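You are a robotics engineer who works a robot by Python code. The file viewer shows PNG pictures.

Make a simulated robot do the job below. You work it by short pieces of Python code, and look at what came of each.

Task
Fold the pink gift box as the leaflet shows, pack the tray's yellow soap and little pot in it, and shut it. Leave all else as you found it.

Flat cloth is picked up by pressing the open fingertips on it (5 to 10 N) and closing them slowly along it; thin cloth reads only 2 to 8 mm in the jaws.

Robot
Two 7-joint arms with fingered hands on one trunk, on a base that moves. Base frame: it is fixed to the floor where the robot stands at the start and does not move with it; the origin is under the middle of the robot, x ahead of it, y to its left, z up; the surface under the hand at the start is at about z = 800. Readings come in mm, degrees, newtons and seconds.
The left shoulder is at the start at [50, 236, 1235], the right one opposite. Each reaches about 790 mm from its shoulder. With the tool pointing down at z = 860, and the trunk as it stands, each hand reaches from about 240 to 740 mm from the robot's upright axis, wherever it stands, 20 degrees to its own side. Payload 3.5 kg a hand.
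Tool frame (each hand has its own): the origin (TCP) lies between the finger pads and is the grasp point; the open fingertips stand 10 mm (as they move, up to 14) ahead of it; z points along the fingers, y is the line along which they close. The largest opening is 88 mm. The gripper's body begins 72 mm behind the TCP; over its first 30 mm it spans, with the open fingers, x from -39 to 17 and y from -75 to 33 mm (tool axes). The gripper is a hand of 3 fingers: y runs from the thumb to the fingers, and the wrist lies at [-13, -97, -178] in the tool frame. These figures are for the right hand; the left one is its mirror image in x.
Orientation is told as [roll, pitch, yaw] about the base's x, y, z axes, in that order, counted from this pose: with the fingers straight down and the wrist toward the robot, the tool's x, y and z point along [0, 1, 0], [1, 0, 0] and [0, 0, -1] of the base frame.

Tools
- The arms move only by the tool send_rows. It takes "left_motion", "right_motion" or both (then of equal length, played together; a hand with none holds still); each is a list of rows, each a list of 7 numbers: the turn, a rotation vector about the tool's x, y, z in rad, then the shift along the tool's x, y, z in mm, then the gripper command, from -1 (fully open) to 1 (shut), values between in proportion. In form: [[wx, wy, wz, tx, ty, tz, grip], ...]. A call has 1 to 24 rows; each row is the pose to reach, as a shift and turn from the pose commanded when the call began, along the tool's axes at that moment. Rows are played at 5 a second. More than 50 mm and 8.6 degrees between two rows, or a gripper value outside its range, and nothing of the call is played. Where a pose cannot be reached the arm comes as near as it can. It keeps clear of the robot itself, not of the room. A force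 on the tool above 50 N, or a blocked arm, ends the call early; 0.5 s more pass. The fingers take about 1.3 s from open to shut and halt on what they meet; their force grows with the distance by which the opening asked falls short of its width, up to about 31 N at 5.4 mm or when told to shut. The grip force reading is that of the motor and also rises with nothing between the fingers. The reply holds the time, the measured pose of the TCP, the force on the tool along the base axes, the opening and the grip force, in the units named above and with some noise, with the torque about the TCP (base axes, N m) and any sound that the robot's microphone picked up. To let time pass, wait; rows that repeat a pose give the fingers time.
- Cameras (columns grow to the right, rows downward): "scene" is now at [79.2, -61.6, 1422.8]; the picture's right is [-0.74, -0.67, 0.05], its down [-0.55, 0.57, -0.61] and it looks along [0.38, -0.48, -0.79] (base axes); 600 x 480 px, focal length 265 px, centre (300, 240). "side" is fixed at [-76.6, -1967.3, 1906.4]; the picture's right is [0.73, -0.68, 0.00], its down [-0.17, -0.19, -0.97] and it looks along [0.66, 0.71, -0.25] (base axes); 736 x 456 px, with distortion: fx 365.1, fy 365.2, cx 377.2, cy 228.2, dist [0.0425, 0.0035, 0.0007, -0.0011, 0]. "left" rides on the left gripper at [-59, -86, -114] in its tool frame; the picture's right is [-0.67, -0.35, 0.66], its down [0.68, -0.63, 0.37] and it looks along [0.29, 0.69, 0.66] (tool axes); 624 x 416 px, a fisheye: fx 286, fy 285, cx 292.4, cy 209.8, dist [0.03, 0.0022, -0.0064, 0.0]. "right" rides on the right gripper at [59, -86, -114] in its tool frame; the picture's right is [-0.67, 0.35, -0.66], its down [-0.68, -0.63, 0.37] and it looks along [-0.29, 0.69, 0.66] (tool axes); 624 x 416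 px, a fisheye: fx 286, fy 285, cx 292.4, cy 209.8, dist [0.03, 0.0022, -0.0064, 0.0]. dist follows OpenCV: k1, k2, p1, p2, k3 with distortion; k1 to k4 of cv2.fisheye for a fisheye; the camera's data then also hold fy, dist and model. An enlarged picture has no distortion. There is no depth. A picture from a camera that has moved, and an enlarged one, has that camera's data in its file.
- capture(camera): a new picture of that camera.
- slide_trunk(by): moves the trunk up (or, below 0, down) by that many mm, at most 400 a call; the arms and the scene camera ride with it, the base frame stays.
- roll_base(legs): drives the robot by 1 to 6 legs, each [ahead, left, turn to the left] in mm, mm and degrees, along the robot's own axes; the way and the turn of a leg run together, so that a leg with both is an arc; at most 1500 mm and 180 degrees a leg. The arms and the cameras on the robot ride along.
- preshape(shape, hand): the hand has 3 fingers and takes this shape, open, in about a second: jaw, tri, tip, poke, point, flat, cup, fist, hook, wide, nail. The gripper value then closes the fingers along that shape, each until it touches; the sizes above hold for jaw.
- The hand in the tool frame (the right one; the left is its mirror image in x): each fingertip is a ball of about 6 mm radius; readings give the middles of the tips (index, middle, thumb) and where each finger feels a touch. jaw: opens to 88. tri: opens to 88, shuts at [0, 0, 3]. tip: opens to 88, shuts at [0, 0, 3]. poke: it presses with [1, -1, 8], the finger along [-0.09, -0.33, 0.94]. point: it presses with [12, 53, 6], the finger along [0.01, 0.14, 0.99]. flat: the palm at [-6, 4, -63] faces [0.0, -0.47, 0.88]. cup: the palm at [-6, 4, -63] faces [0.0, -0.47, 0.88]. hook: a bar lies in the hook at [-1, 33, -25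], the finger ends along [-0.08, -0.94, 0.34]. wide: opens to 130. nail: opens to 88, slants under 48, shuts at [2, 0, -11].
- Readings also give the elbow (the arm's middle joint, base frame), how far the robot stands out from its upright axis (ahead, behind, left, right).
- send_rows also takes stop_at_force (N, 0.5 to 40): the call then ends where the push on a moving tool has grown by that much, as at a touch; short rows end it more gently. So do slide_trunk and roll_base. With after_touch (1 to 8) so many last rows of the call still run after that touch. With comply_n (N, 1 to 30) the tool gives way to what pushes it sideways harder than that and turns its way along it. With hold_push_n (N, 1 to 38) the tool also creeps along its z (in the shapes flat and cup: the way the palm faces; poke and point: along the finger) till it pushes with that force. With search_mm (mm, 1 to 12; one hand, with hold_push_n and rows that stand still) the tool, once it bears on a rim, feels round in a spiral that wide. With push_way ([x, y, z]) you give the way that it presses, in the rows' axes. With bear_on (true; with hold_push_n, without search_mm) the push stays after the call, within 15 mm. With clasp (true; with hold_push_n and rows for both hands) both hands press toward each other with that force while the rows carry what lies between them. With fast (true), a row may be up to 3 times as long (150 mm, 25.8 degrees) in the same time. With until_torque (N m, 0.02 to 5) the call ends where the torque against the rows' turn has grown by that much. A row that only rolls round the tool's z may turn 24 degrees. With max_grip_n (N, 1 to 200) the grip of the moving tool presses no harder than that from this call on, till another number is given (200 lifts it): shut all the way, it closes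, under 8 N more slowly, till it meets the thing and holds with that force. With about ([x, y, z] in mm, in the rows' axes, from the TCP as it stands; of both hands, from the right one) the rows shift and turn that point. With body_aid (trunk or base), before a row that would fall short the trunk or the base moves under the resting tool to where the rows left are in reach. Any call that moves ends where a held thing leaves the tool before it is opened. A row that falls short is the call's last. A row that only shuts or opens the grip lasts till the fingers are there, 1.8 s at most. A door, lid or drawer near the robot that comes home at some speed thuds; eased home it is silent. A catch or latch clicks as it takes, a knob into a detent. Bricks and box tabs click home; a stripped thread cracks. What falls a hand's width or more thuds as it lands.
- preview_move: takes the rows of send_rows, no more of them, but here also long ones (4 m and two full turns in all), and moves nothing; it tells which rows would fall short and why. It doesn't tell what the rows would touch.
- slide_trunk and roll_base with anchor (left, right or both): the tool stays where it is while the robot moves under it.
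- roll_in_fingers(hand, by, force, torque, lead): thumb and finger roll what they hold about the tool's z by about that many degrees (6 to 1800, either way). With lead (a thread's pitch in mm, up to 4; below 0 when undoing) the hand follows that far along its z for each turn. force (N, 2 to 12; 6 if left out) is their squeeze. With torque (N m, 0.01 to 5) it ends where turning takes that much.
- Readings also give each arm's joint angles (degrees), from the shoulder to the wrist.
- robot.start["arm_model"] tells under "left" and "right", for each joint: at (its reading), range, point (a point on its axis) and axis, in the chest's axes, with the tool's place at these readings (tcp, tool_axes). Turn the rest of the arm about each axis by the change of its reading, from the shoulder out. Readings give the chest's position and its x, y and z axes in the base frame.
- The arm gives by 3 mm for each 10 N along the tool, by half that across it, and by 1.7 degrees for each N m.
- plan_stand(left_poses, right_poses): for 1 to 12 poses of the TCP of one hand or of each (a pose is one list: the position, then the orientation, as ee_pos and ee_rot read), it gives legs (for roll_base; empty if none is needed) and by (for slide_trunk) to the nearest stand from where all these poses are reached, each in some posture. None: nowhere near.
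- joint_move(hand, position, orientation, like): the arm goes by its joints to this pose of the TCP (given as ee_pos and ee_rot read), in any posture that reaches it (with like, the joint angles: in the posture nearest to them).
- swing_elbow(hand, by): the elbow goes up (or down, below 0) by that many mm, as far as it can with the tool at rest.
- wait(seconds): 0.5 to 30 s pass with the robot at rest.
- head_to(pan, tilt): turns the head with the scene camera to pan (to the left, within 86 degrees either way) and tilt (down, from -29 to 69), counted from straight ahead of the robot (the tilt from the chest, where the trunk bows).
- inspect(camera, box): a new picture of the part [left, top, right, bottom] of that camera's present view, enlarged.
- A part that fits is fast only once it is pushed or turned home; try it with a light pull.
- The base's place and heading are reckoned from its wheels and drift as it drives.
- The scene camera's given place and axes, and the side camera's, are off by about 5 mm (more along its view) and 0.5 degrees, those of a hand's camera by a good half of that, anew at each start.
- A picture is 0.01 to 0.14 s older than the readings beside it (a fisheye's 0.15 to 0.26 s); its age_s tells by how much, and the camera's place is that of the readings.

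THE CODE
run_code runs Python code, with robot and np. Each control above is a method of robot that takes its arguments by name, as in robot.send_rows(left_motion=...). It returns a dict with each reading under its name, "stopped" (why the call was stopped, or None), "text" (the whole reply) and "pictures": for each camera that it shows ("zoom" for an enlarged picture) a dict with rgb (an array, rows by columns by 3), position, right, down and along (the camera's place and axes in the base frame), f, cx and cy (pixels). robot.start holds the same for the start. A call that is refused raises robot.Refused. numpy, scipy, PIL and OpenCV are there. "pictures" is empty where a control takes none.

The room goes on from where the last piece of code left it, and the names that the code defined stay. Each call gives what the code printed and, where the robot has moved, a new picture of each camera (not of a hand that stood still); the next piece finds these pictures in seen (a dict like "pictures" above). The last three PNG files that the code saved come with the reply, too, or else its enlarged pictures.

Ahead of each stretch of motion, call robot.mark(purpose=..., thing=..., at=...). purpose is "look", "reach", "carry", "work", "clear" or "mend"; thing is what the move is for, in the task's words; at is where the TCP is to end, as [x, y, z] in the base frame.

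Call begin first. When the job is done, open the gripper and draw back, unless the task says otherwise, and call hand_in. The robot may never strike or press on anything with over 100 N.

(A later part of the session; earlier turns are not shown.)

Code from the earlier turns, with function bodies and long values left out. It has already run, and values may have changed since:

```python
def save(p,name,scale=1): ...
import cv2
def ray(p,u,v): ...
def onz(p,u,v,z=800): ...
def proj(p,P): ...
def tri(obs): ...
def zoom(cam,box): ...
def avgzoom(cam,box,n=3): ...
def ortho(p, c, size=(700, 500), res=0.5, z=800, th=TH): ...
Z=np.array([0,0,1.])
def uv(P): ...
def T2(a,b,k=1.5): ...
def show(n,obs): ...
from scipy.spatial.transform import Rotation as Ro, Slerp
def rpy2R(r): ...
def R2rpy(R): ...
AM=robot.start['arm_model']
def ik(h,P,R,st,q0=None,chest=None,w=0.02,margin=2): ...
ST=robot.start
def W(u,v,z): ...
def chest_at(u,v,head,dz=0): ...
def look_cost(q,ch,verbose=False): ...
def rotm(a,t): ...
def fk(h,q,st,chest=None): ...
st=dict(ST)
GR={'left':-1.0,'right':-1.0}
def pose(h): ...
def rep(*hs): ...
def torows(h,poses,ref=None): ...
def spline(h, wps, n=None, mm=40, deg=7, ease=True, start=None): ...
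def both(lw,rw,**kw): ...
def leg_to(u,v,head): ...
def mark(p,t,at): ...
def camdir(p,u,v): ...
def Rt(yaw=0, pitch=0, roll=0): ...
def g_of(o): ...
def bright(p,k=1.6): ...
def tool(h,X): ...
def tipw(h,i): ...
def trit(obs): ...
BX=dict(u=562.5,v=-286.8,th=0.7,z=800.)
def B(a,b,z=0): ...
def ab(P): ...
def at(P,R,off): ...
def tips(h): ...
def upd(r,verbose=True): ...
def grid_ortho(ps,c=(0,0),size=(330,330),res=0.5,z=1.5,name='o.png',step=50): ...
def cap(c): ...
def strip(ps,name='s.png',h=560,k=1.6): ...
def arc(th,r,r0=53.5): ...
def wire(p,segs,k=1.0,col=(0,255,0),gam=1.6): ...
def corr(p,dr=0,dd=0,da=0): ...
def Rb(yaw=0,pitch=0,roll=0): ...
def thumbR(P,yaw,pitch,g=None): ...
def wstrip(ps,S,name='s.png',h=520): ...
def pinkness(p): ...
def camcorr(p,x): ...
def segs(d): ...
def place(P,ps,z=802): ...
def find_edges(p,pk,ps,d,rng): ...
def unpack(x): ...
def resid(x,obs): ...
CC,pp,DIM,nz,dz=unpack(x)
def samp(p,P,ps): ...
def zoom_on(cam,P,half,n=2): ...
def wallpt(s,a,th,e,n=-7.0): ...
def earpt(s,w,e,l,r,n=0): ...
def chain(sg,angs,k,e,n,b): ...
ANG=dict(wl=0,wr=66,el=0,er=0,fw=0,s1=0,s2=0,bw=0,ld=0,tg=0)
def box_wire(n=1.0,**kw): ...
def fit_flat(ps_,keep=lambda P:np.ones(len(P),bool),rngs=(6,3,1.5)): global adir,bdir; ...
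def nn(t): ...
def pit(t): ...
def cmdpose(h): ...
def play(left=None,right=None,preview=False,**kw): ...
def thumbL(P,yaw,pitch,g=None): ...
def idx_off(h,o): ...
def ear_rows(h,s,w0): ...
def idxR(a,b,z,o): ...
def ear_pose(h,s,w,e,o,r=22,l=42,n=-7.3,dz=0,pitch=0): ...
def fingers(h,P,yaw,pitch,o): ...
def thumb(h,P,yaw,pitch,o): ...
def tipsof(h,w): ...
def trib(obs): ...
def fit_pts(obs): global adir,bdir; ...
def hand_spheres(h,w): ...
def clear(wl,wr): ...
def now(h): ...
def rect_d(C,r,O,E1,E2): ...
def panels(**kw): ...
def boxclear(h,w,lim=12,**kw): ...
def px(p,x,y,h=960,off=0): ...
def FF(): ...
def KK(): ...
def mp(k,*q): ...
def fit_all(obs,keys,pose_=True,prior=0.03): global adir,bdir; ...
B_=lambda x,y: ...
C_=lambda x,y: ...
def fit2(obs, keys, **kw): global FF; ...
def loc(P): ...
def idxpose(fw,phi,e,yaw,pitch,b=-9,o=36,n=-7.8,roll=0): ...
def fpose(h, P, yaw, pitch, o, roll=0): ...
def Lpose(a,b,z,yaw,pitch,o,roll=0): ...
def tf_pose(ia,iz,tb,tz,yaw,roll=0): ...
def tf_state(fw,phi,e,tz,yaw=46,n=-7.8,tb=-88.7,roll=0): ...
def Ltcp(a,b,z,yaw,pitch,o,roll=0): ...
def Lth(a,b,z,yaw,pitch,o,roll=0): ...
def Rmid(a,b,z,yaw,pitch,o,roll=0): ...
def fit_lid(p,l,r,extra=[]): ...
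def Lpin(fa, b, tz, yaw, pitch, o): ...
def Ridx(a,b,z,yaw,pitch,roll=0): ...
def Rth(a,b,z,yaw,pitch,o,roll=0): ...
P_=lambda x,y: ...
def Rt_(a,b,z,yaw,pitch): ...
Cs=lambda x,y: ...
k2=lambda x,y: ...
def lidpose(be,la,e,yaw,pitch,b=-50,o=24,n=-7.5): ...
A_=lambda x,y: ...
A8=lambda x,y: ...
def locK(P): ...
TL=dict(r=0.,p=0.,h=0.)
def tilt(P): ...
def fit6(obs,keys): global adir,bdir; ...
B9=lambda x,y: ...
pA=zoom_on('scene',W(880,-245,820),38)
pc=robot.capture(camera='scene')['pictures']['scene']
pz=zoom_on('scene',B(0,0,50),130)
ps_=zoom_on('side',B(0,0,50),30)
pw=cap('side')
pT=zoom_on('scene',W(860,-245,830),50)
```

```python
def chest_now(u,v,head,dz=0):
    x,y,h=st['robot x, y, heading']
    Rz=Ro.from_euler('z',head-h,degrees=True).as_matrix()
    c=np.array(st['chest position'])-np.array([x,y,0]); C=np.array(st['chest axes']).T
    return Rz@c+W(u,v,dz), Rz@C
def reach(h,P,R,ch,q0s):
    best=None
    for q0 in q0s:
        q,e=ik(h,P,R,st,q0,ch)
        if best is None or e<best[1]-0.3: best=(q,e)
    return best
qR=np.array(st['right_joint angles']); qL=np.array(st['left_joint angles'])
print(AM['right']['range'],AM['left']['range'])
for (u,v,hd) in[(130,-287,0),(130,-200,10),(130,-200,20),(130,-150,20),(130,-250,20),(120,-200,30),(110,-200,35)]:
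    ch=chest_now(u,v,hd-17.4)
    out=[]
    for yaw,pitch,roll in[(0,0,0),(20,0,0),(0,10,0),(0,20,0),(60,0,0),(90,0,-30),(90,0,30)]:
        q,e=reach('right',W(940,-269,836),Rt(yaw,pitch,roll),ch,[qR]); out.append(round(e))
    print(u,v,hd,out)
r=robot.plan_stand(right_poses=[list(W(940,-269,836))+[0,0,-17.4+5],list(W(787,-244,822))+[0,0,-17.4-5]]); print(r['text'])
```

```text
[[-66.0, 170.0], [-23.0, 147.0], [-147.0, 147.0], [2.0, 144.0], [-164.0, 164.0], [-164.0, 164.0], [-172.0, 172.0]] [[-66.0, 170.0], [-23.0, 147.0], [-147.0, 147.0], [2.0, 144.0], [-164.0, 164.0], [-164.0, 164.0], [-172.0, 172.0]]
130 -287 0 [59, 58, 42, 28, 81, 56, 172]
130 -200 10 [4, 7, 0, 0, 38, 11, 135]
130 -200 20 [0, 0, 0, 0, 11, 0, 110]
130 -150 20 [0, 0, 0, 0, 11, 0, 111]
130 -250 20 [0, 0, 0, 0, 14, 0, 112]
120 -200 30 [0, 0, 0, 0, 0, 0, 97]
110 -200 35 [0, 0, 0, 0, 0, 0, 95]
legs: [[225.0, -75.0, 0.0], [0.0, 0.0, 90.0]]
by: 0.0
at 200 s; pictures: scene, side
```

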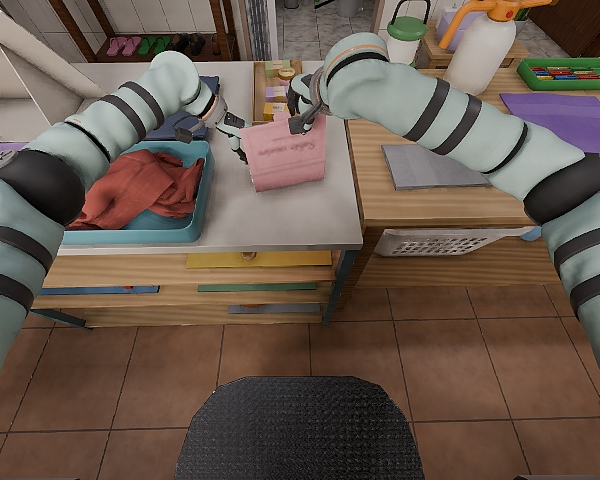

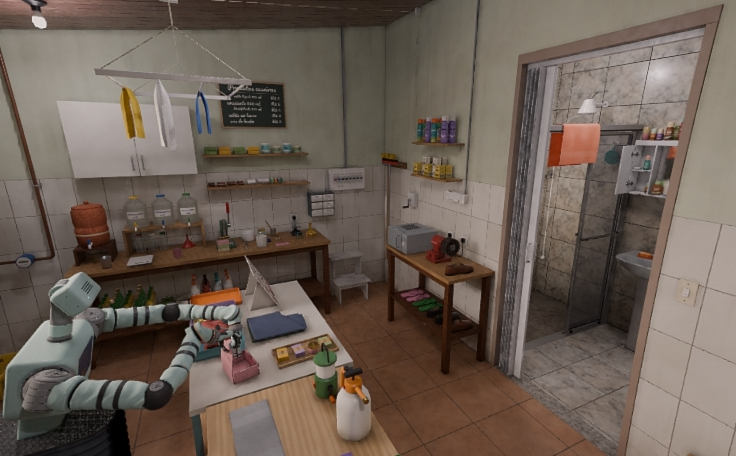

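```python
print(st['stands out'])
print(ab(st['left_ee_pos']))
BX.update(u=591.4,v=-265.2,th=11.0); bdir=(B(0,1)-B(0,0)); adir=(B(1,0)-B(0,0))
print('thumb',ab(tipw('right',2)),'idx',ab(tipw('right',0)))
ANG.update(bw=82,ld=14)
pz=zoom_on('scene',B(-20,0,70),75); pl=cap('left'); pr=cap('right')
wstrip([pz,pl],box_wire(0),'s.png',h=640)
# reachability from candidate stands
BXs=dict(BX)
def Lmid(P,yaw,pitch=0,o=0,roll=0):
    R=Rb(yaw,pitch,roll); return (at(P,R,[9.3,o/2+5.6,3.0]),R,g_of(o))
tests={'right':[(W(787,-244,822),Rt(-6,0)),(W(940,-269,834),Rt(0,0)),(W(940,-269,880),Rt(5,0)),(B(0,-40,22),Rb(0,0)),(B(0,-40,100),Rb(0,0)),(B(0,40,32),Rb(0,0)),(B(63,0,42),Rb(90,0,25)),(B(63,0,42),Rb(90,0,-25))],
 'left':[Lmid(B(-180,0,110),-90)[:2],Lmid(B(-65,0,120),-90)[:2],Lmid(B(-10,0,66),-90)[:2],(W(520,-90,960),Rb(-90))]}
for (u,v,hd) in[(100,-200,32),(105,-170,30),(105,-230,30),(110,-200,27),(110,-150,25),(95,-260,38)]:
    ch=chest_now(u,v,hd-17.4); print(u,v,hd)
    for h in tests:
        for P,R in tests[h]:
            q,e=reach(h,P,R,ch,[qR if h=='right' else qL]); _,_,pts=fk(h,q,st,ch)
            if (u,v,hd) in[(100,-200,32),(110,-150,25)] or e>1: print('  ',h,uv(P),round(e),q.round(),'elb',uv(pts[3]).round())
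```

```text
[713.0, 255.0, 377.0, 392.0]
[ 9.1 79.6 35.8]
thumb [-55.9 -31.  147.7] idx [-14.2 -18.4 159.6]
100 -200 32
   right [ 787. -244.  822.] 0 [ 57.  78. -55. 104.  69. -86. 111.] elb [ 569. -500. 1063.]
   right [ 940. -269.  834.] 0 [ 65.  63. -47.  56.  72. -67.  62.] elb [ 595. -424. 1035.]
   right [ 940. -269.  880.] 0 [ 67.  66. -44.  58.  78. -71.  55.] elb [ 596. -434. 1054.]
   right [ 599.  -304.5  822.5] 10 [ -5.  75.   0. 142.  62. -93. 100.] elb [ 443. -614. 1009.]
   right [ 599.  -304.5  900.5] 23 [ -1. 145. -14. 142.  57. -35. 125.] elb [ 455. -473. 1318.]
   right [ 583.8 -225.9  832.5] 11 [  15.   22.   -0.  142.   65. -149.   94.] elb [ 395. -424.  808.]
   right [ 653.2 -253.2  842.5] 0 [  32.   61.   -8.   87.  146. -118.   -4.] elb [ 532. -506.  960.]
   right [ 653.2 -253.2  842.5] 0 [ 55. 107. -71. 127.  97. -16. -42.] elb [ 498. -574. 1165.]
   left [ 404.5 -295.8  913.5] 0 [ 97.  -1. -69. 101.  96. -73.  30.] elb [ 359.   84. 1054.]
   left [ 517.4 -273.9  923.5] 0 [107.  -1. -72.  74. 116. -64.   0.] elb [ 365.   71. 1101.]
   left [ 571.4 -263.4  869.5] 0 [102. -10. -73.  53. 120. -65. -18.] elb [ 362.   36. 1065.]
   left [520. -90. 960.] 0 [101.  27. -68.  90. 129. -73. -10.] elb [ 317.  215. 1112.]
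105 -170 30
   right [ 599.  -304.5  900.5] 24 [  3. 145. -21. 142.  52. -30. 122.] elb [ 441. -463. 1321.]
   right [ 583.8 -225.9  832.5] 17 [  13.   31.   -0.  142.   70. -143.   96.] elb [ 408. -446.  828.]
105 -230 30
   right [ 599.  -304.5  822.5] 7 [   8.   43.   -0.  142.   65. -125.   92.] elb [ 412. -565.  864.]
   right [ 599.  -304.5  900.5] 22 [  21.   69.   -0.  142.   95. -126.  112.] elb [ 498. -598.  983.]
110 -200 27
   right [ 599.  -304.5  822.5] 7 [   6.   49.   -0.  142.   65. -117.   90.] elb [ 403. -574.  886.]
   right [ 599.  -304.5  900.5] 21 [  16.   80.   -0.  142.   89. -107.  104.] elb [ 475. -613. 1037.]
   right [ 583.8 -225.9  832.5] 2 [  17.    7.   -2.  142.   50. -146.   77.] elb [ 353. -377.  791.]
110 -150 25
   right [ 787. -244.  822.] 0 [ 57.  75. -54. 103.  68. -85. 105.] elb [ 547. -491. 1051.]
   right [ 940. -269.  834.] 0 [ 68.  57. -47.  52.  72. -66.  56.] elb [ 583. -403. 1031.]
   right [ 940. -269.  880.] 0 [ 70.  60. -44.  55.  77. -71.  49.] elb [ 584. -411. 1049.]
   right [ 599.  -304.5  822.5] 3 [ -5.  74.   0. 142.  61. -89.  92.] elb [ 399. -601. 1004.]
   right [ 599.  -304.5  900.5] 15 [ -1. 145. -15. 142.  48. -31. 125.] elb [ 429. -464. 1318.]
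   right [ 583.8 -225.9  832.5] 12 [  15.   24.   -0.  142.   66. -143.   87.] elb [ 379. -419.  812.]
   right [ 653.2 -253.2  842.5] 0 [  38.   61.  -15.   85.  149. -120.   -6.] elb [ 519. -489.  968.]
   right [ 653.2 -253.2  842.5] 0 [ 10.  48.  14. 122. 102. -94. -34.] elb [ 408. -526.  889.]
   left [ 404.5 -295.8  913.5] 0 [ 96.  -5. -68. 100.  90. -77.  40.] elb [ 399.   85. 1045.]
   left [ 517.4 -273.9  923.5] 0 [107.  -1. -72.  77. 109. -63.  11.] elb [ 406.   91. 1100.]
   left [ 571.4 -263.4  869.5] 0 [102.  -6. -74.  60. 114. -61.  -7.] elb [ 402.   69. 1067.]
   left [520. -90. 960.] 0 [100.  31. -68. 100. 121. -69.   2.] elb [ 367.  253. 1115.]
95 -260 38
   right [ 599.  -304.5  822.5] 13 [   1.   60.    0.  142.   67. -114.  104.] elb [ 466. -606.  934.]
   right [ 599.  -304.5  900.5] 12 [-64. 110.  64. 142.  77. -81. 120.] elb [ 511. -598. 1186.]
   right [ 583.8 -225.9  832.5] 2 [  16.   12.    0.  142.   55. -152.   92.] elb [ 385. -412.  795.]
at 200 s; pictures: s.png
```

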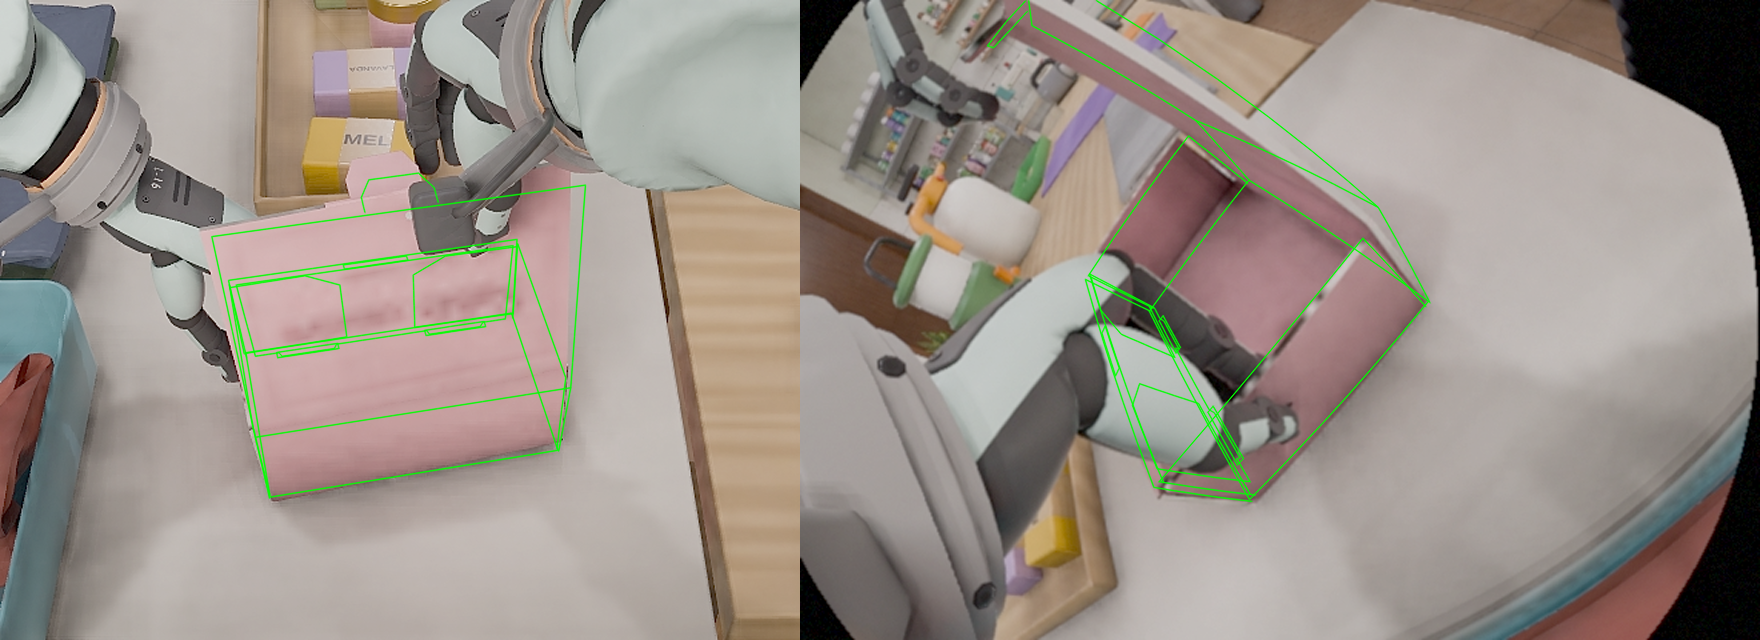

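```python
_,_,pts=fk('right',qR,st); print([uv(p).round() for p in pts])
_,_,ptl=fk('left',qL,st); print([uv(p).round() for p in ptl])
# distance shoulder-wrist versus elbow angle
for q4 in(2,20,30,40,50,60,100,120,130,142):
    q=qR.copy(); q[3]=q4; _,_,p=fk('right',q,st); P,R,_=fk('right',q,st); w=P+R@np.array([-13,-97,-178.]); print(q4,round(np.linalg.norm(w-p[1])),end='; ')
print()
def shoulder(h,u,v,hd,dz=0):
    return fk(h,qR if h=='right' else qL,st,chest_now(u,v,hd-17.4,dz))[2][1]
def wr(h,P,R): return P+R@np.array([-13 if h=='right' else 13,-97,-178.])
for box in[(591.4,-265.2,11),(610,-245,11),(620,-235,11),(620,-235,25),(635,-240,10)]:
    BX.update(u=box[0],v=box[1],th=box[2]); res=[]
    for u in(90,100,110,120):
      for v in range(-420,-120,30):
        for hd in range(10,50,5):
            S=shoulder('right',u,v,hd); SL=shoulder('left',u,v,hd)
            dp=np.linalg.norm(wr('right',W(940,-269,836),Rt(10,5))-S)
            db=min(np.linalg.norm(wr('right',B(0,b,z),Rb(0,0))-S) for b in(-40,40) for z in(22,85))
            dl=np.linalg.norm(wr('left',*Lmid(B(-5,0,66),-85)[:2])-SL)
            res.append((round(min(600-dp,db-290,600-dl)),u,v,hd,round(dp),round(db),round(dl)))
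    res.sort(reverse=True); print(box,res[:3],[r for r in res if r[1]<=110 and r[3]<=30][:2])
BX.update(BXs)
```

```text
[array([   4., -461., 1087.]), array([  26., -524., 1099.]), array([ 107., -559., 1080.]), array([ 308., -616., 1042.]), array([ 367., -542., 1058.]), array([ 434., -365., 1104.]), array([ 474., -347., 1071.])]
[array([   8., -115., 1087.]), array([  32.,  -53., 1099.]), array([ 115.,  -24., 1081.]), array([ 320.,   17., 1042.]), array([ 414.,    2., 1029.]), array([ 588.,  -83., 1017.]), array([ 591., -117.,  973.])]
2 588; 20 588; 30 582; 40 571; 50 556; 60 537; 100 422; 120 344; 130 301; 142 246; 
(591.4, -265.2, 11) [(12, 120, -420, 30, 584, 302, 475), (9, 120, -390, 25, 591, 302, 454), (9, 90, -420, 35, 591, 299, 527)] [(7, 110, -420, 30, 593, 309, 485), (4, 100, -360, 25, 596, 294, 477)]
(610, -245, 11) [(24, 110, -420, 35, 574, 314, 526), (20, 110, -390, 30, 580, 313, 504), (18, 100, -420, 35, 582, 320, 536)] [(20, 110, -390, 30, 580, 313, 504), (14, 90, -360, 30, 586, 307, 525)]
(620, -235, 11) [(31, 120, -420, 35, 565, 321, 526), (29, 120, -390, 30, 571, 321, 503), (26, 110, -420, 35, 574, 328, 536)] [(23, 100, -360, 30, 577, 313, 524), (20, 110, -390, 30, 580, 327, 513)]
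(620, -235, 25) [(30, 120, -420, 35, 565, 320, 503), (29, 120, -390, 30, 571, 321, 481), (27, 90, -420, 40, 573, 320, 555)] [(23, 110, -330, 25, 576, 313, 474), (23, 100, -360, 30, 577, 317, 502)]
(635, -240, 10) [(35, 120, -420, 35, 565, 327, 543), (30, 100, -390, 35, 570, 320, 562), (29, 120, -390, 30, 571, 327, 520)] [(24, 110, -330, 25, 576, 317, 512), (24, 110, -360, 30, 568, 314, 531)]
at 200 s; pictures: none, as the robot has not moved
```

```python
wp=[lidpose(68,13,93,8,17,b=-37,o=32),lidpose(52,10,98,3,19,b=-43,o=32),lidpose(38,8,106,0,20,b=-45,o=32)]
rw=spline('right',wp,mm=22)
for w in rw: print(ab(w[0]).round(),end=' ')
print(); t=play(right=rw,preview=True)
if 'short' not in t or 'no row' in t.lower() or True:
    pass
print(len(rw), clear(now('left'),rw[0]))
```

```text
[-49. -30. 156.] [-65. -32. 154.] [-83. -35. 151.] [-101.  -38.  146.] [-119.  -41.  139.] [-135.  -43.  132.] [-149.  -44.  124.] [-160.  -45.  116.] 
every row is in reach
8 (79, 11, 24)
at 200 s; pictures: scene, side
```

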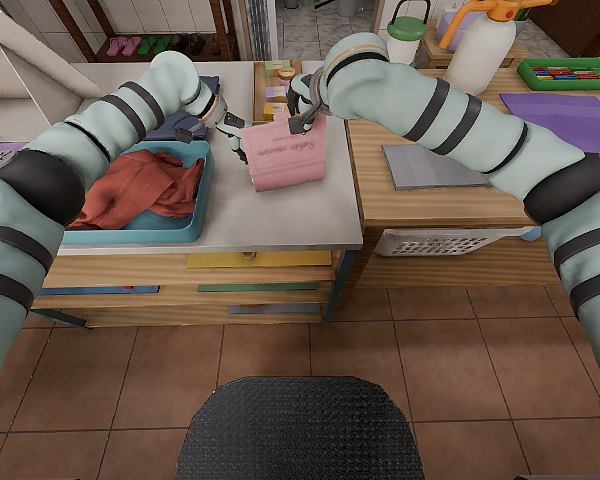

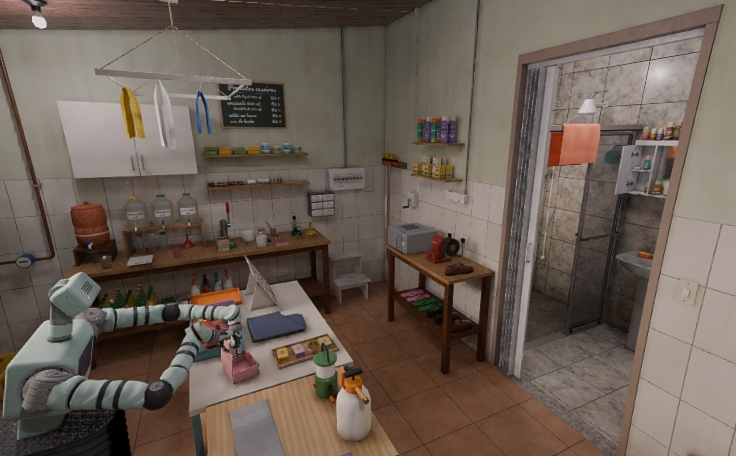

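```python
rw=spline('right',[lidpose(68,13,93,8,17,b=-37,o=32),lidpose(53,10,98,3,19,b=-43,o=32),lidpose(40,8,106,0,20,b=-45,o=32)],mm=24)
mark('clear','pink gift box lid',rw[-1][0])
r=play(right=rw); rep(); print(st.get('right_touch'))
pz=zoom_on('scene',B(-50,0,50),80); ps_=zoom_on('side',B(-30,0,50),32); pl=cap('left')
strip([pz,ps_],'s.png',h=700,k=1.2)
```

```text
* left_touch [[-5.9, 0.0, 3.5], [9.5, -2.4, 2.4], [0.0, -3.1, 2.3]]
left uv [ 584.7 -183.3  836.4] rpy [   0.3    0.  -104.2] F(uvz) [ 0.9 -0.   3.8] open 0.0 gf 30.9 q [ 84.  36. -62.  45. 135. -82. -45.]
right uv [ 448.  -339.4  919. ] rpy [ -0.1 -20.5  -6.4] F(uvz) [ 0.9 -0.  -0.2] open 31.6 gf 0.1 q [  70.   43.  -57.  127.   54. -108.  109.]
None
at 202 s; pictures: scene, right, side
```

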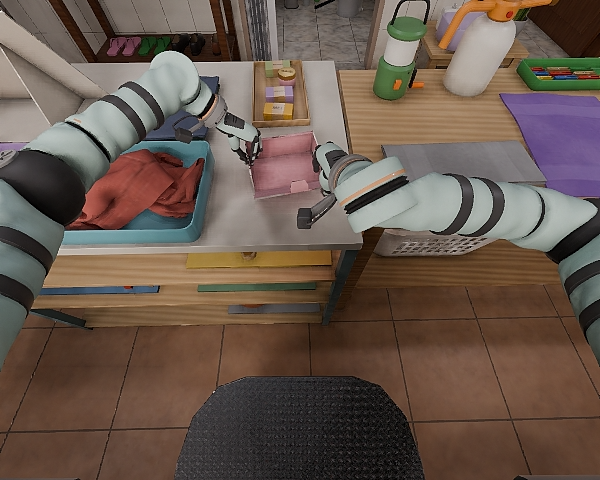

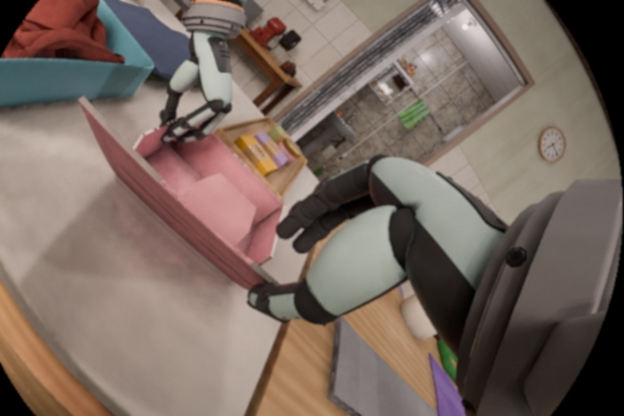

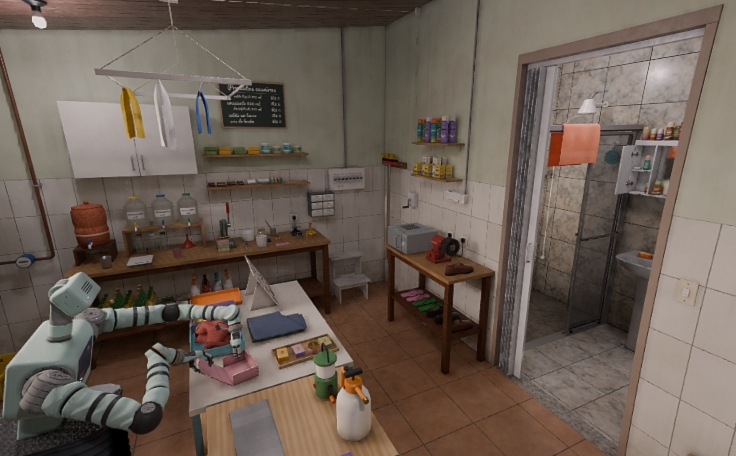

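View /workdir/runs/start0/s.png

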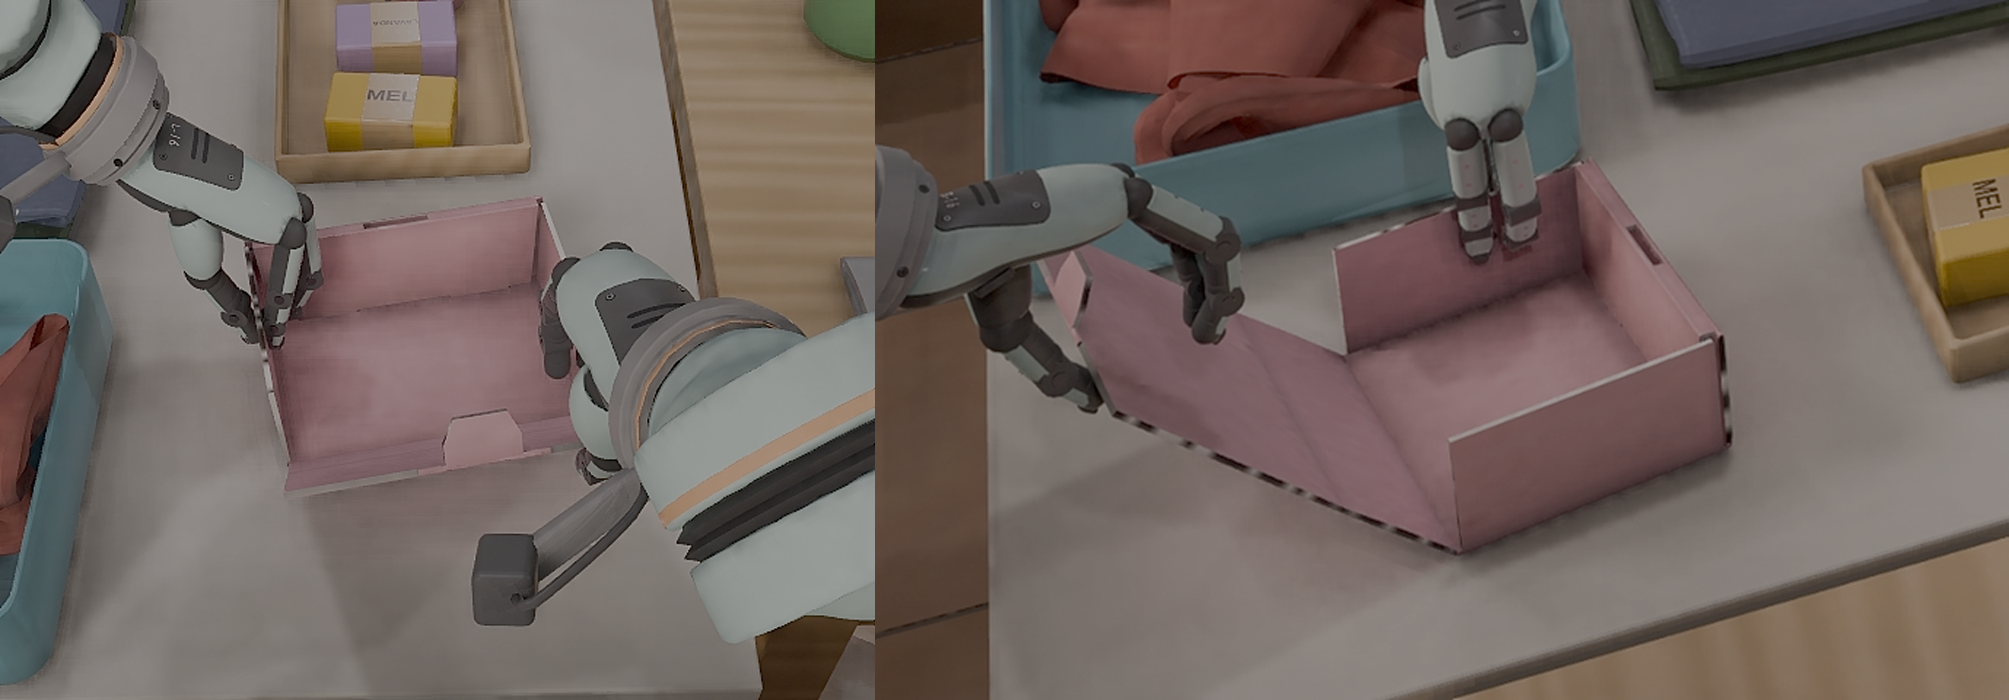

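```python
pr=zoom_on('right',tipw('right',2),130)
strip([ps_,pr],'s2.png',h=600,k=1.2); print(ps_['rgb'].shape,pr['rgb'].shape,pz['rgb'].shape)
```

```text
(454, 736, 3) (624, 624, 3) (480, 600, 3)
at 202 s; pictures: s2.png
```

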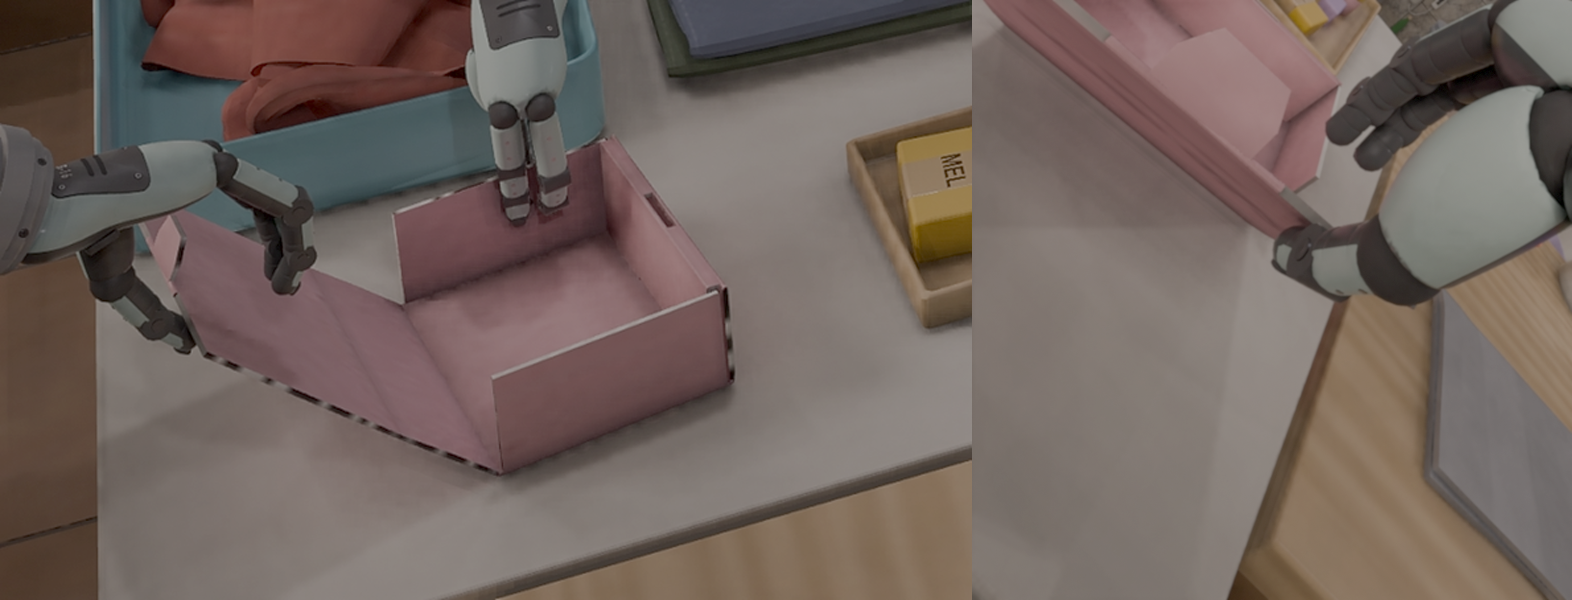

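```python
ANG.update(bw=42,ld=8)
P7=lambda x,y:px(pz,x,y,700)
Q6=lambda x,y:px(pr,x,y,600,972)
obs=[(pz,P7(286,492),('K',1,109.5,0,81.7)),(pz,P7(443,466),('K',1,110.8,0,16)),(pz,P7(523,455),('K',1,110.8,0,-16)),(pz,P7(451,419),('K',2,18.7,0,11)),(pz,P7(507,411),('K',2,18.7,0,-11)),
(pz,P7(541,200),('F',0,53.6,0,-82)),(pz,P7(365,225),('F',1,3,0,18)),(pz,P7(428,217),('F',1,3,0,-18)),(pz,P7(271,393),('wl',-54.6,53.4,0)),(pz,P7(533,283),('B',49,-80,2.5)),
(pr,Q6(1226,27),('K',2,18.7,0,11)),(pr,Q6(1291,92),('K',2,18.7,0,-11))]
fit_all(obs,['bw','ld','tg'])
print('thumb',ab(tipw('right',2)),locK(tipw('right',2)))
print('edge',ab(chain(-1,KK(),1,109.5,0,0)))
wstrip([pz,pr,pl],box_wire(0),'s.png',h=500)
```

```text
pose [ 589.5 -263.9   11.2] {'bw': 44.9, 'ld': 1.3, 'tg': 69.8}
[1.5 1.1 1.2 0.7 0.3 0.7 1.8 0.7 0.6 2.1 1.  0.8]
thumb [-173.7  -46.9  107.9] (np.float64(101.5), np.float64(-9.0))
edge [-172.8   -0.   119.9]
at 202 s; pictures: s.png
```

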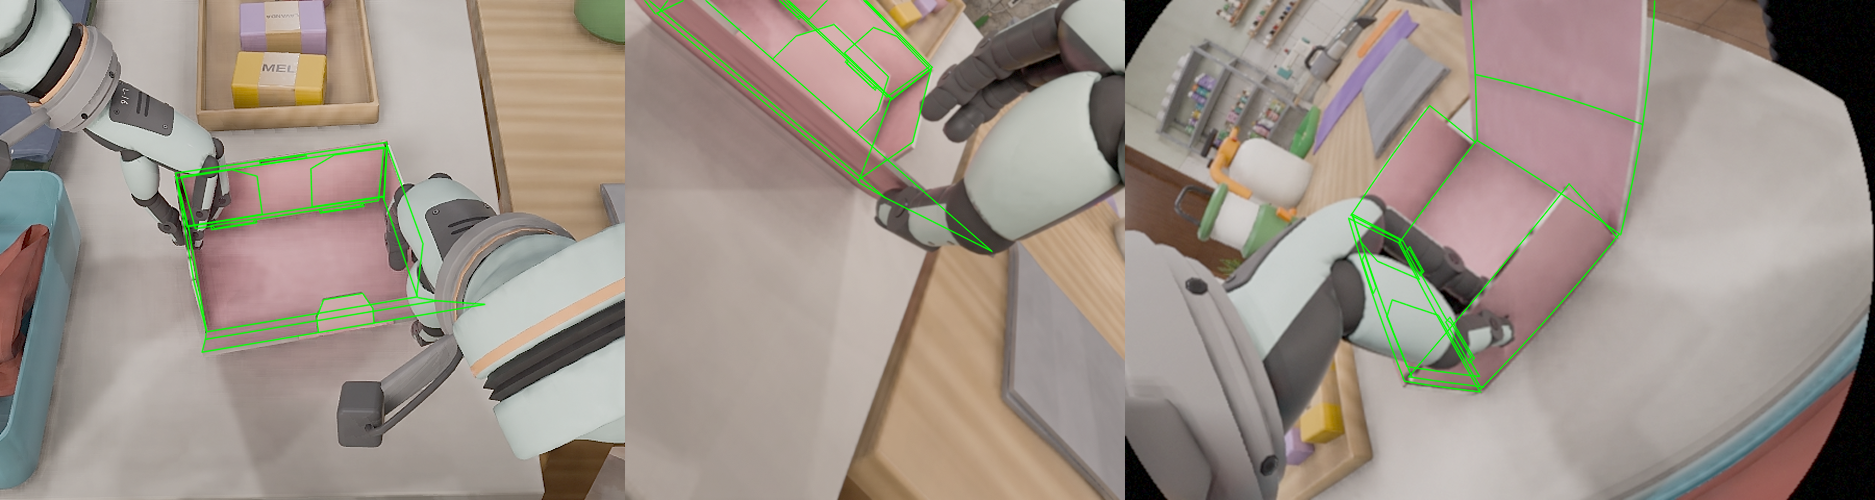

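```python
PR,RR=cmdpose('right'); PL,RL=cmdpose('left')
rw=spline('right',[(PR-adir*14+Z*9,RR,g_of(34)),(PR-adir*14+Z*42,Rb(-4,16),g_of(44)),(W(480,-385,995),Rt(-12,6),g_of(66))],n=9,start=(PR,RR))
g=g_of(24)
GRl=GR['left']; GR['left']=g
lw=[(PL,RL,g)]*2+spline('left',[(PL+Z*36,RL,g),(W(560,-172,915),RL,g),(W(450,-130,975),Rt(-92,0),g)],n=7,start=(PL,RL))
GR['left']=GRl
for a,b in zip(lw,rw): print(uv(a[0]).round(),uv(b[0]).round(),clear(a,b),boxclear('left',a,8),boxclear('right',b,8))
t=play(left=lw,right=rw,preview=True)
```

```text
[ 586. -182.  835.] [ 434. -342.  927.] (159, 18, 24) {} {'lid': (7.0, 17)}
[ 586. -182.  835.] [ 434. -342.  946.] (161, 18, 24) {} {}
[ 586. -182.  862.] [ 434. -342.  963.] (157, 18, 24) {} {}
[ 579. -180.  891.] [ 437. -344.  973.] (151, 18, 24) {} {}
[ 557. -171.  918.] [ 442. -349.  981.] (145, 19, 24) {} {}
[ 533. -162.  939.] [ 450. -357.  988.] (147, 20, 24) {} {}
[ 506. -151.  956.] [ 460. -366.  992.] (162, 20, 23) {} {}
[ 477. -140.  969.] [ 470. -376.  994.] (142, 18, 0) {} {}
[ 450. -130.  975.] [ 480. -385.  995.] (137, 18, 0) {} {}
every row is in reach
at 202 s; pictures: scene, side
```

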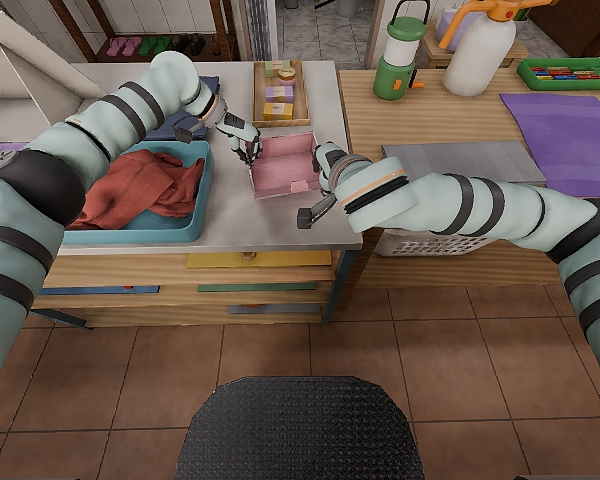

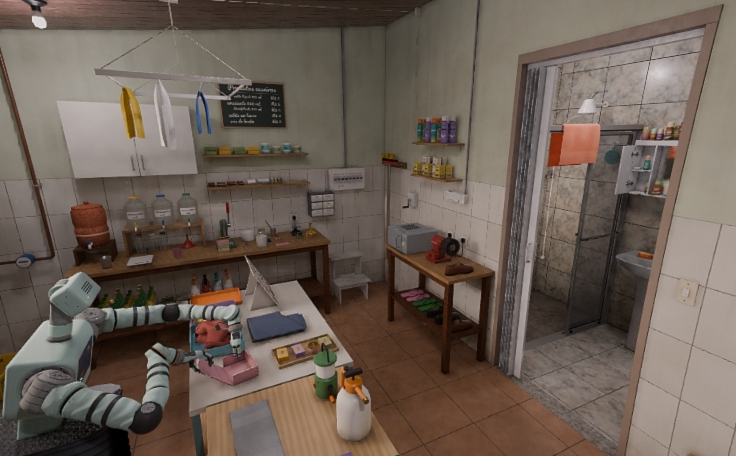

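```python
rw=spline('right',[(PR-adir*14+Z*9,RR,g_of(34)),(PR-adir*14+Z*42,Rb(-4,16),g_of(44)),(W(480,-385,995),Rt(-12,6),g_of(66))],n=10,start=(PR,RR))
lw=[(PL,RL,g)]+lw
mark('clear','pink gift box',rw[-1][0])
r=play(left=lw,right=rw); rep()
pz=zoom_on('scene',B(-20,0,40),80); pT=zoom_on('scene',W(860,-245,830),45); prT=zoom_on('right',W(850,-250,830),60)
strip([pT,prT],'s.png',h=800,k=1.2); print(pT['rgb'].shape,prT['rgb'].shape)
```

```text
left uv [ 449.  -129.6  976.2] rpy [   0.1    0.  -109.2] F(uvz) [-0.6 -0.1  0.1] open 25.3 gf 0.1 q [ 84.  69. -57.  97. 144. -85. -22.]
right uv [ 479.8 -384.3  996. ] rpy [ -0.1  -5.8 -29.4] F(uvz) [ 0.9 -0.  -0.6] open 68.1 gf 0.0 q [  87.   45.  -52.  112.   96. -134.  133.]
(480, 600, 3) (624, 624, 3)
at 205 s; pictures: scene, right, left, side, s.png
```

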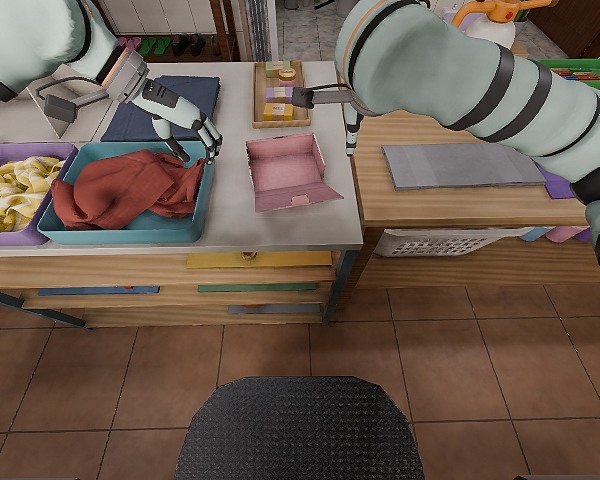

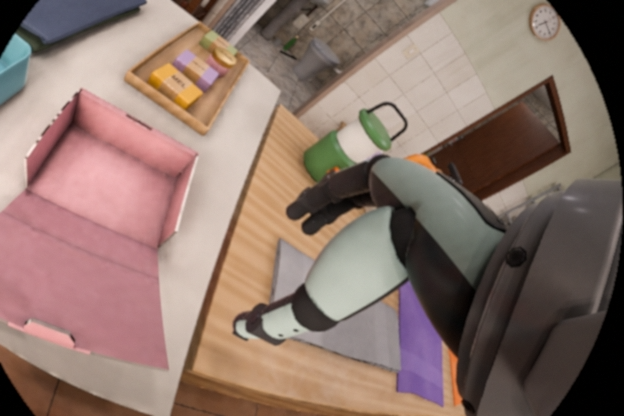

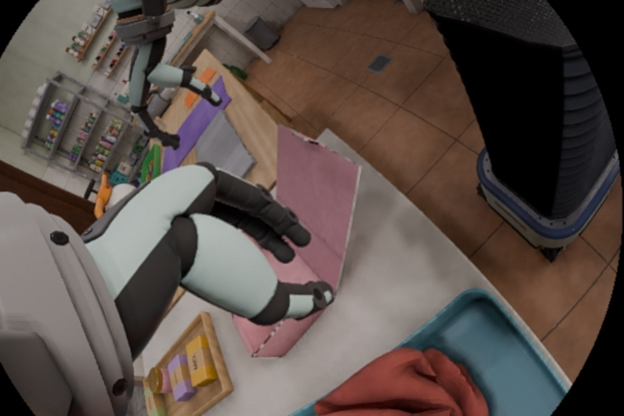

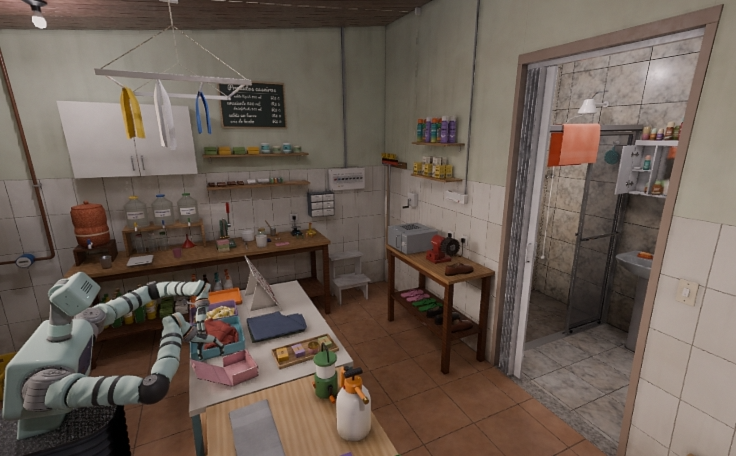

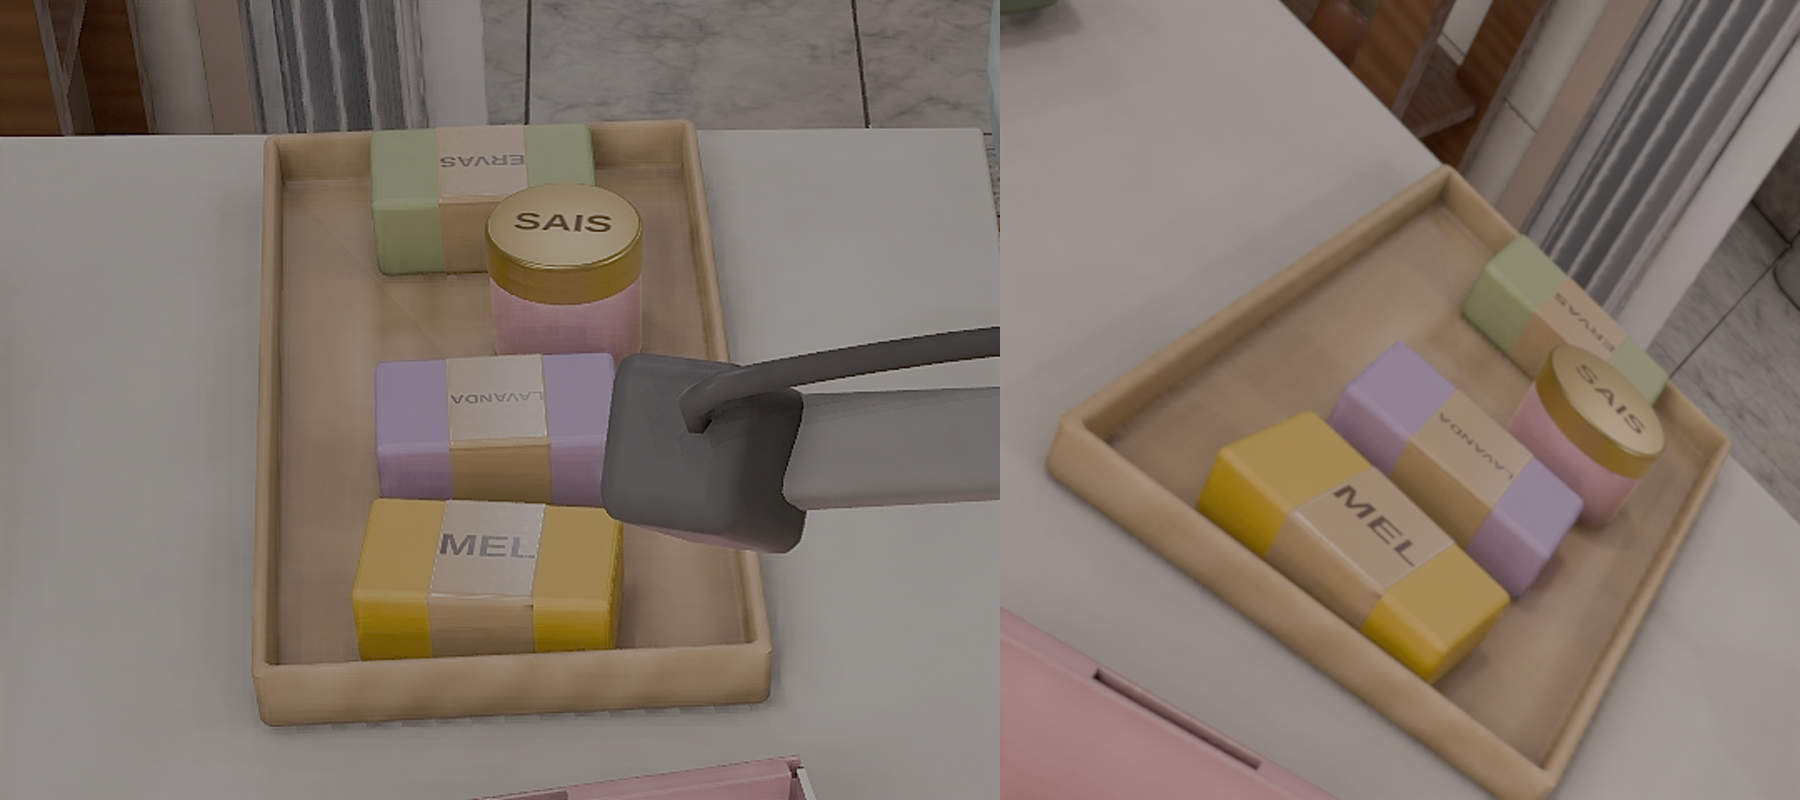

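```python
A8=lambda x,y:(pT,*px(pT,x,y,800)); B8=lambda x,y:(prT,*px(prT,x,y,800,1000))
show('soap far left',[A8(371,500),B8(1313,411)])
show('soap near left',[A8(354,592),B8(1218,455)])
show('soap near right',[A8(617,600),B8(1437,660)])
show('soap band far left',[A8(444,503),B8(1367,460)]); show('soap band far right',[A8(545,505),B8(1452,542)])
show('soap band near left',[A8(430,591),B8(1298,510)]); show('soap band near right',[A8(532,594),B8(1384,595)])
show('lav band far left',[A8(447,358),B8(1456,387)]); show('lav band far right',[A8(541,355),B8(1534,454)])
show('lav band near left',[A8(449,438),B8(1411,435)]); show('lav band near right',[A8(548,435),B8(1494,511)])
show('green band near left',[A8(439,196),B8(1537,312)]); show('green band far left',[A8(437,128),B8(1570,279)])
show('pot top',[A8(564,224),B8(1610,399)])
show('tray near left',[A8(260,672),B8(1067,421)]); show('tray near right',[A8(763,646),B8(1549,778)]); show('tray far left',[A8(270,140),B8(1448,171)]); show('tray far right',[A8(690,125),B8(1725,438)])
pl=cap('left'); pb=avgzoom('left',[440,110,624,294],2); sc=cap('scene')
pb2=avgzoom('scene',[230,200,430,360],2)
strip([pb,pb2],'s.png',h=700,k=1.8); print(pb['rgb'].shape)
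```

```text
soap far left uv [ 834.8 -206.1  818.3] [0.2, 0.2]
soap near left uv [ 764.5 -206.2  832.5] [1.3, 1.3]
soap near right uv [ 679.5 -287.1  888.5] [1.2, 1.2]
soap band far left uv [ 800.3 -232.5  839.7] [0.5, 0.5]
soap band far right uv [ 812.4 -263.2  830.1] [0.2, 0.2]
soap band near left uv [ 773.7 -228.1  827.5] [0.2, 0.2]
soap band near right uv [ 759.3 -260.6  835. ] [1.2, 1.2]
lav band far left uv [ 881.9 -230.7  836.3] [0.2, 0.2]
lav band far right uv [ 895.6 -261.4  829.8] [0.6, 0.6]
lav band near left uv [ 847.2 -231.9  830.2] [0.6, 0.6]
lav band near right uv [ 883.3 -262.4  808.2] [1.0, 1.0]
green band near left uv [1011.8 -222.5  819.4] [0.1, 0.1]
green band far left uv [1045.1 -221.8  826.2] [0.5, 0.5]
pot top uv [ 937.9 -269.4  848.7] [0.1, 0.1]
tray near left uv [ 746.4 -176.6  820.2] [0.1, 0.1]
tray near right uv [ 759.2 -330.4  818. ] [0.0, 0.0]
tray far left uv [1068.1 -156.9  811.2] [0.4, 0.4]
tray far right uv [1039.1 -312.9  828.9] [0.9, 0.9]
(624, 624, 3)
at 205 s; pictures: s.png
```

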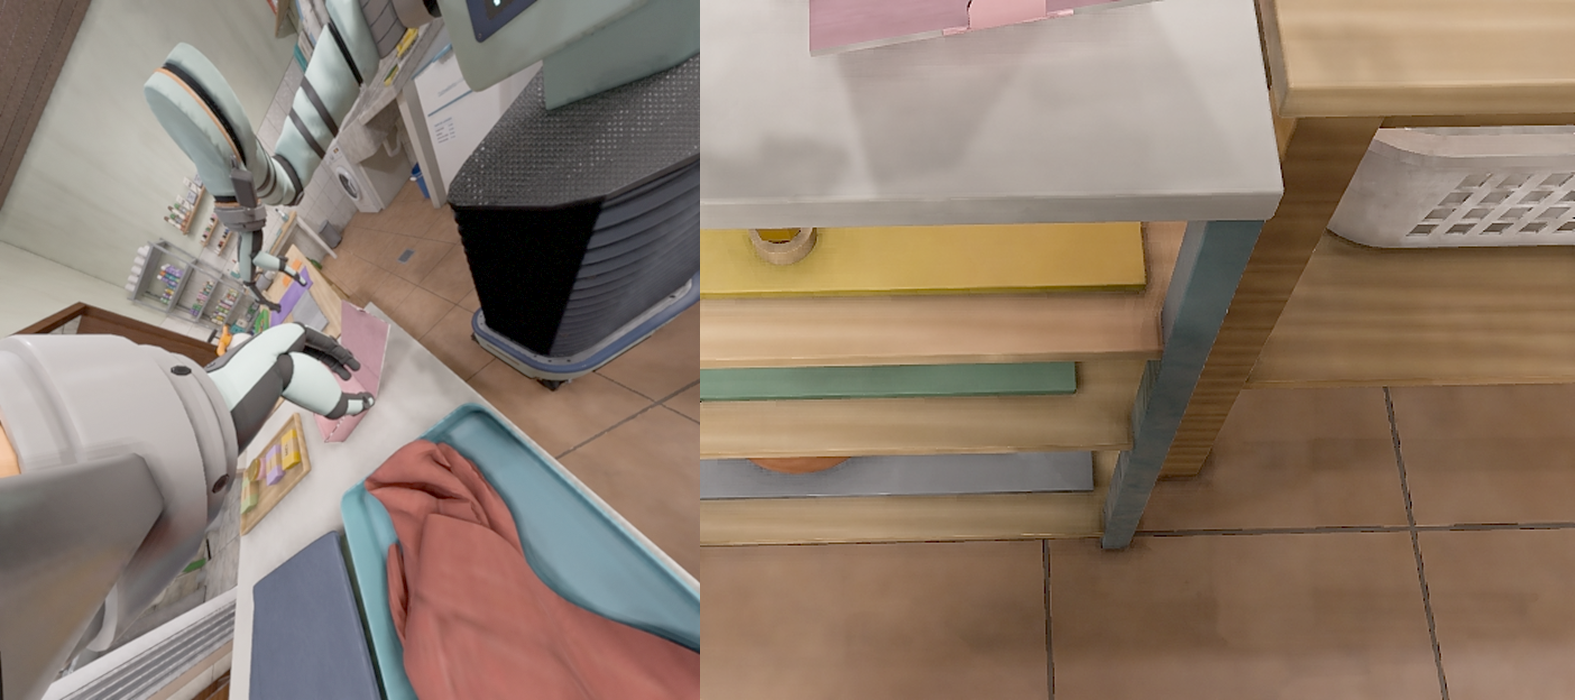

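```python
x,y,h=st['robot x, y, heading']; hr=np.radians(h)
def rob(P): d=P[:2]-np.array([x,y]); return np.round([d@[np.cos(hr),np.sin(hr)],d@[-np.sin(hr),np.cos(hr)],P[2]])
pb3=zoom_on('left',np.array([x+150*np.cos(hr),y+150*np.sin(hr),150.]),70)
save(cv2.resize(bright(pb3,2.0),(936,936),interpolation=cv2.INTER_CUBIC),'s.png'); print(pb3['rgb'].shape)
print('leg',uv(onz(pb2,*px(pb2,1103,548,700,700),0)),uv(onz(pb2,*px(pb2,1127,548,700,700),0)),'wood leg',uv(onz(pb2,*px(pb2,1198,477,700,700),0)))
for z in(100,140,180): print('shelf',z,uv(onz(pb2,*px(pb2,900,540,700,700),z)))
print(ST['stands out'])
```

```text
(624, 624, 3)
leg [ 385.  -399.5    0. ] [ 384.7 -425.2    0. ] wood leg [ 460.  -508.7    0. ]
shelf 100 [ 374.  -190.1  100. ]
shelf 140 [ 365.  -193.5  140. ]
shelf 180 [ 356.1 -197.   180. ]
[602.0, 230.0, 310.0, 601.0]
at 205 s; pictures: s.png
```

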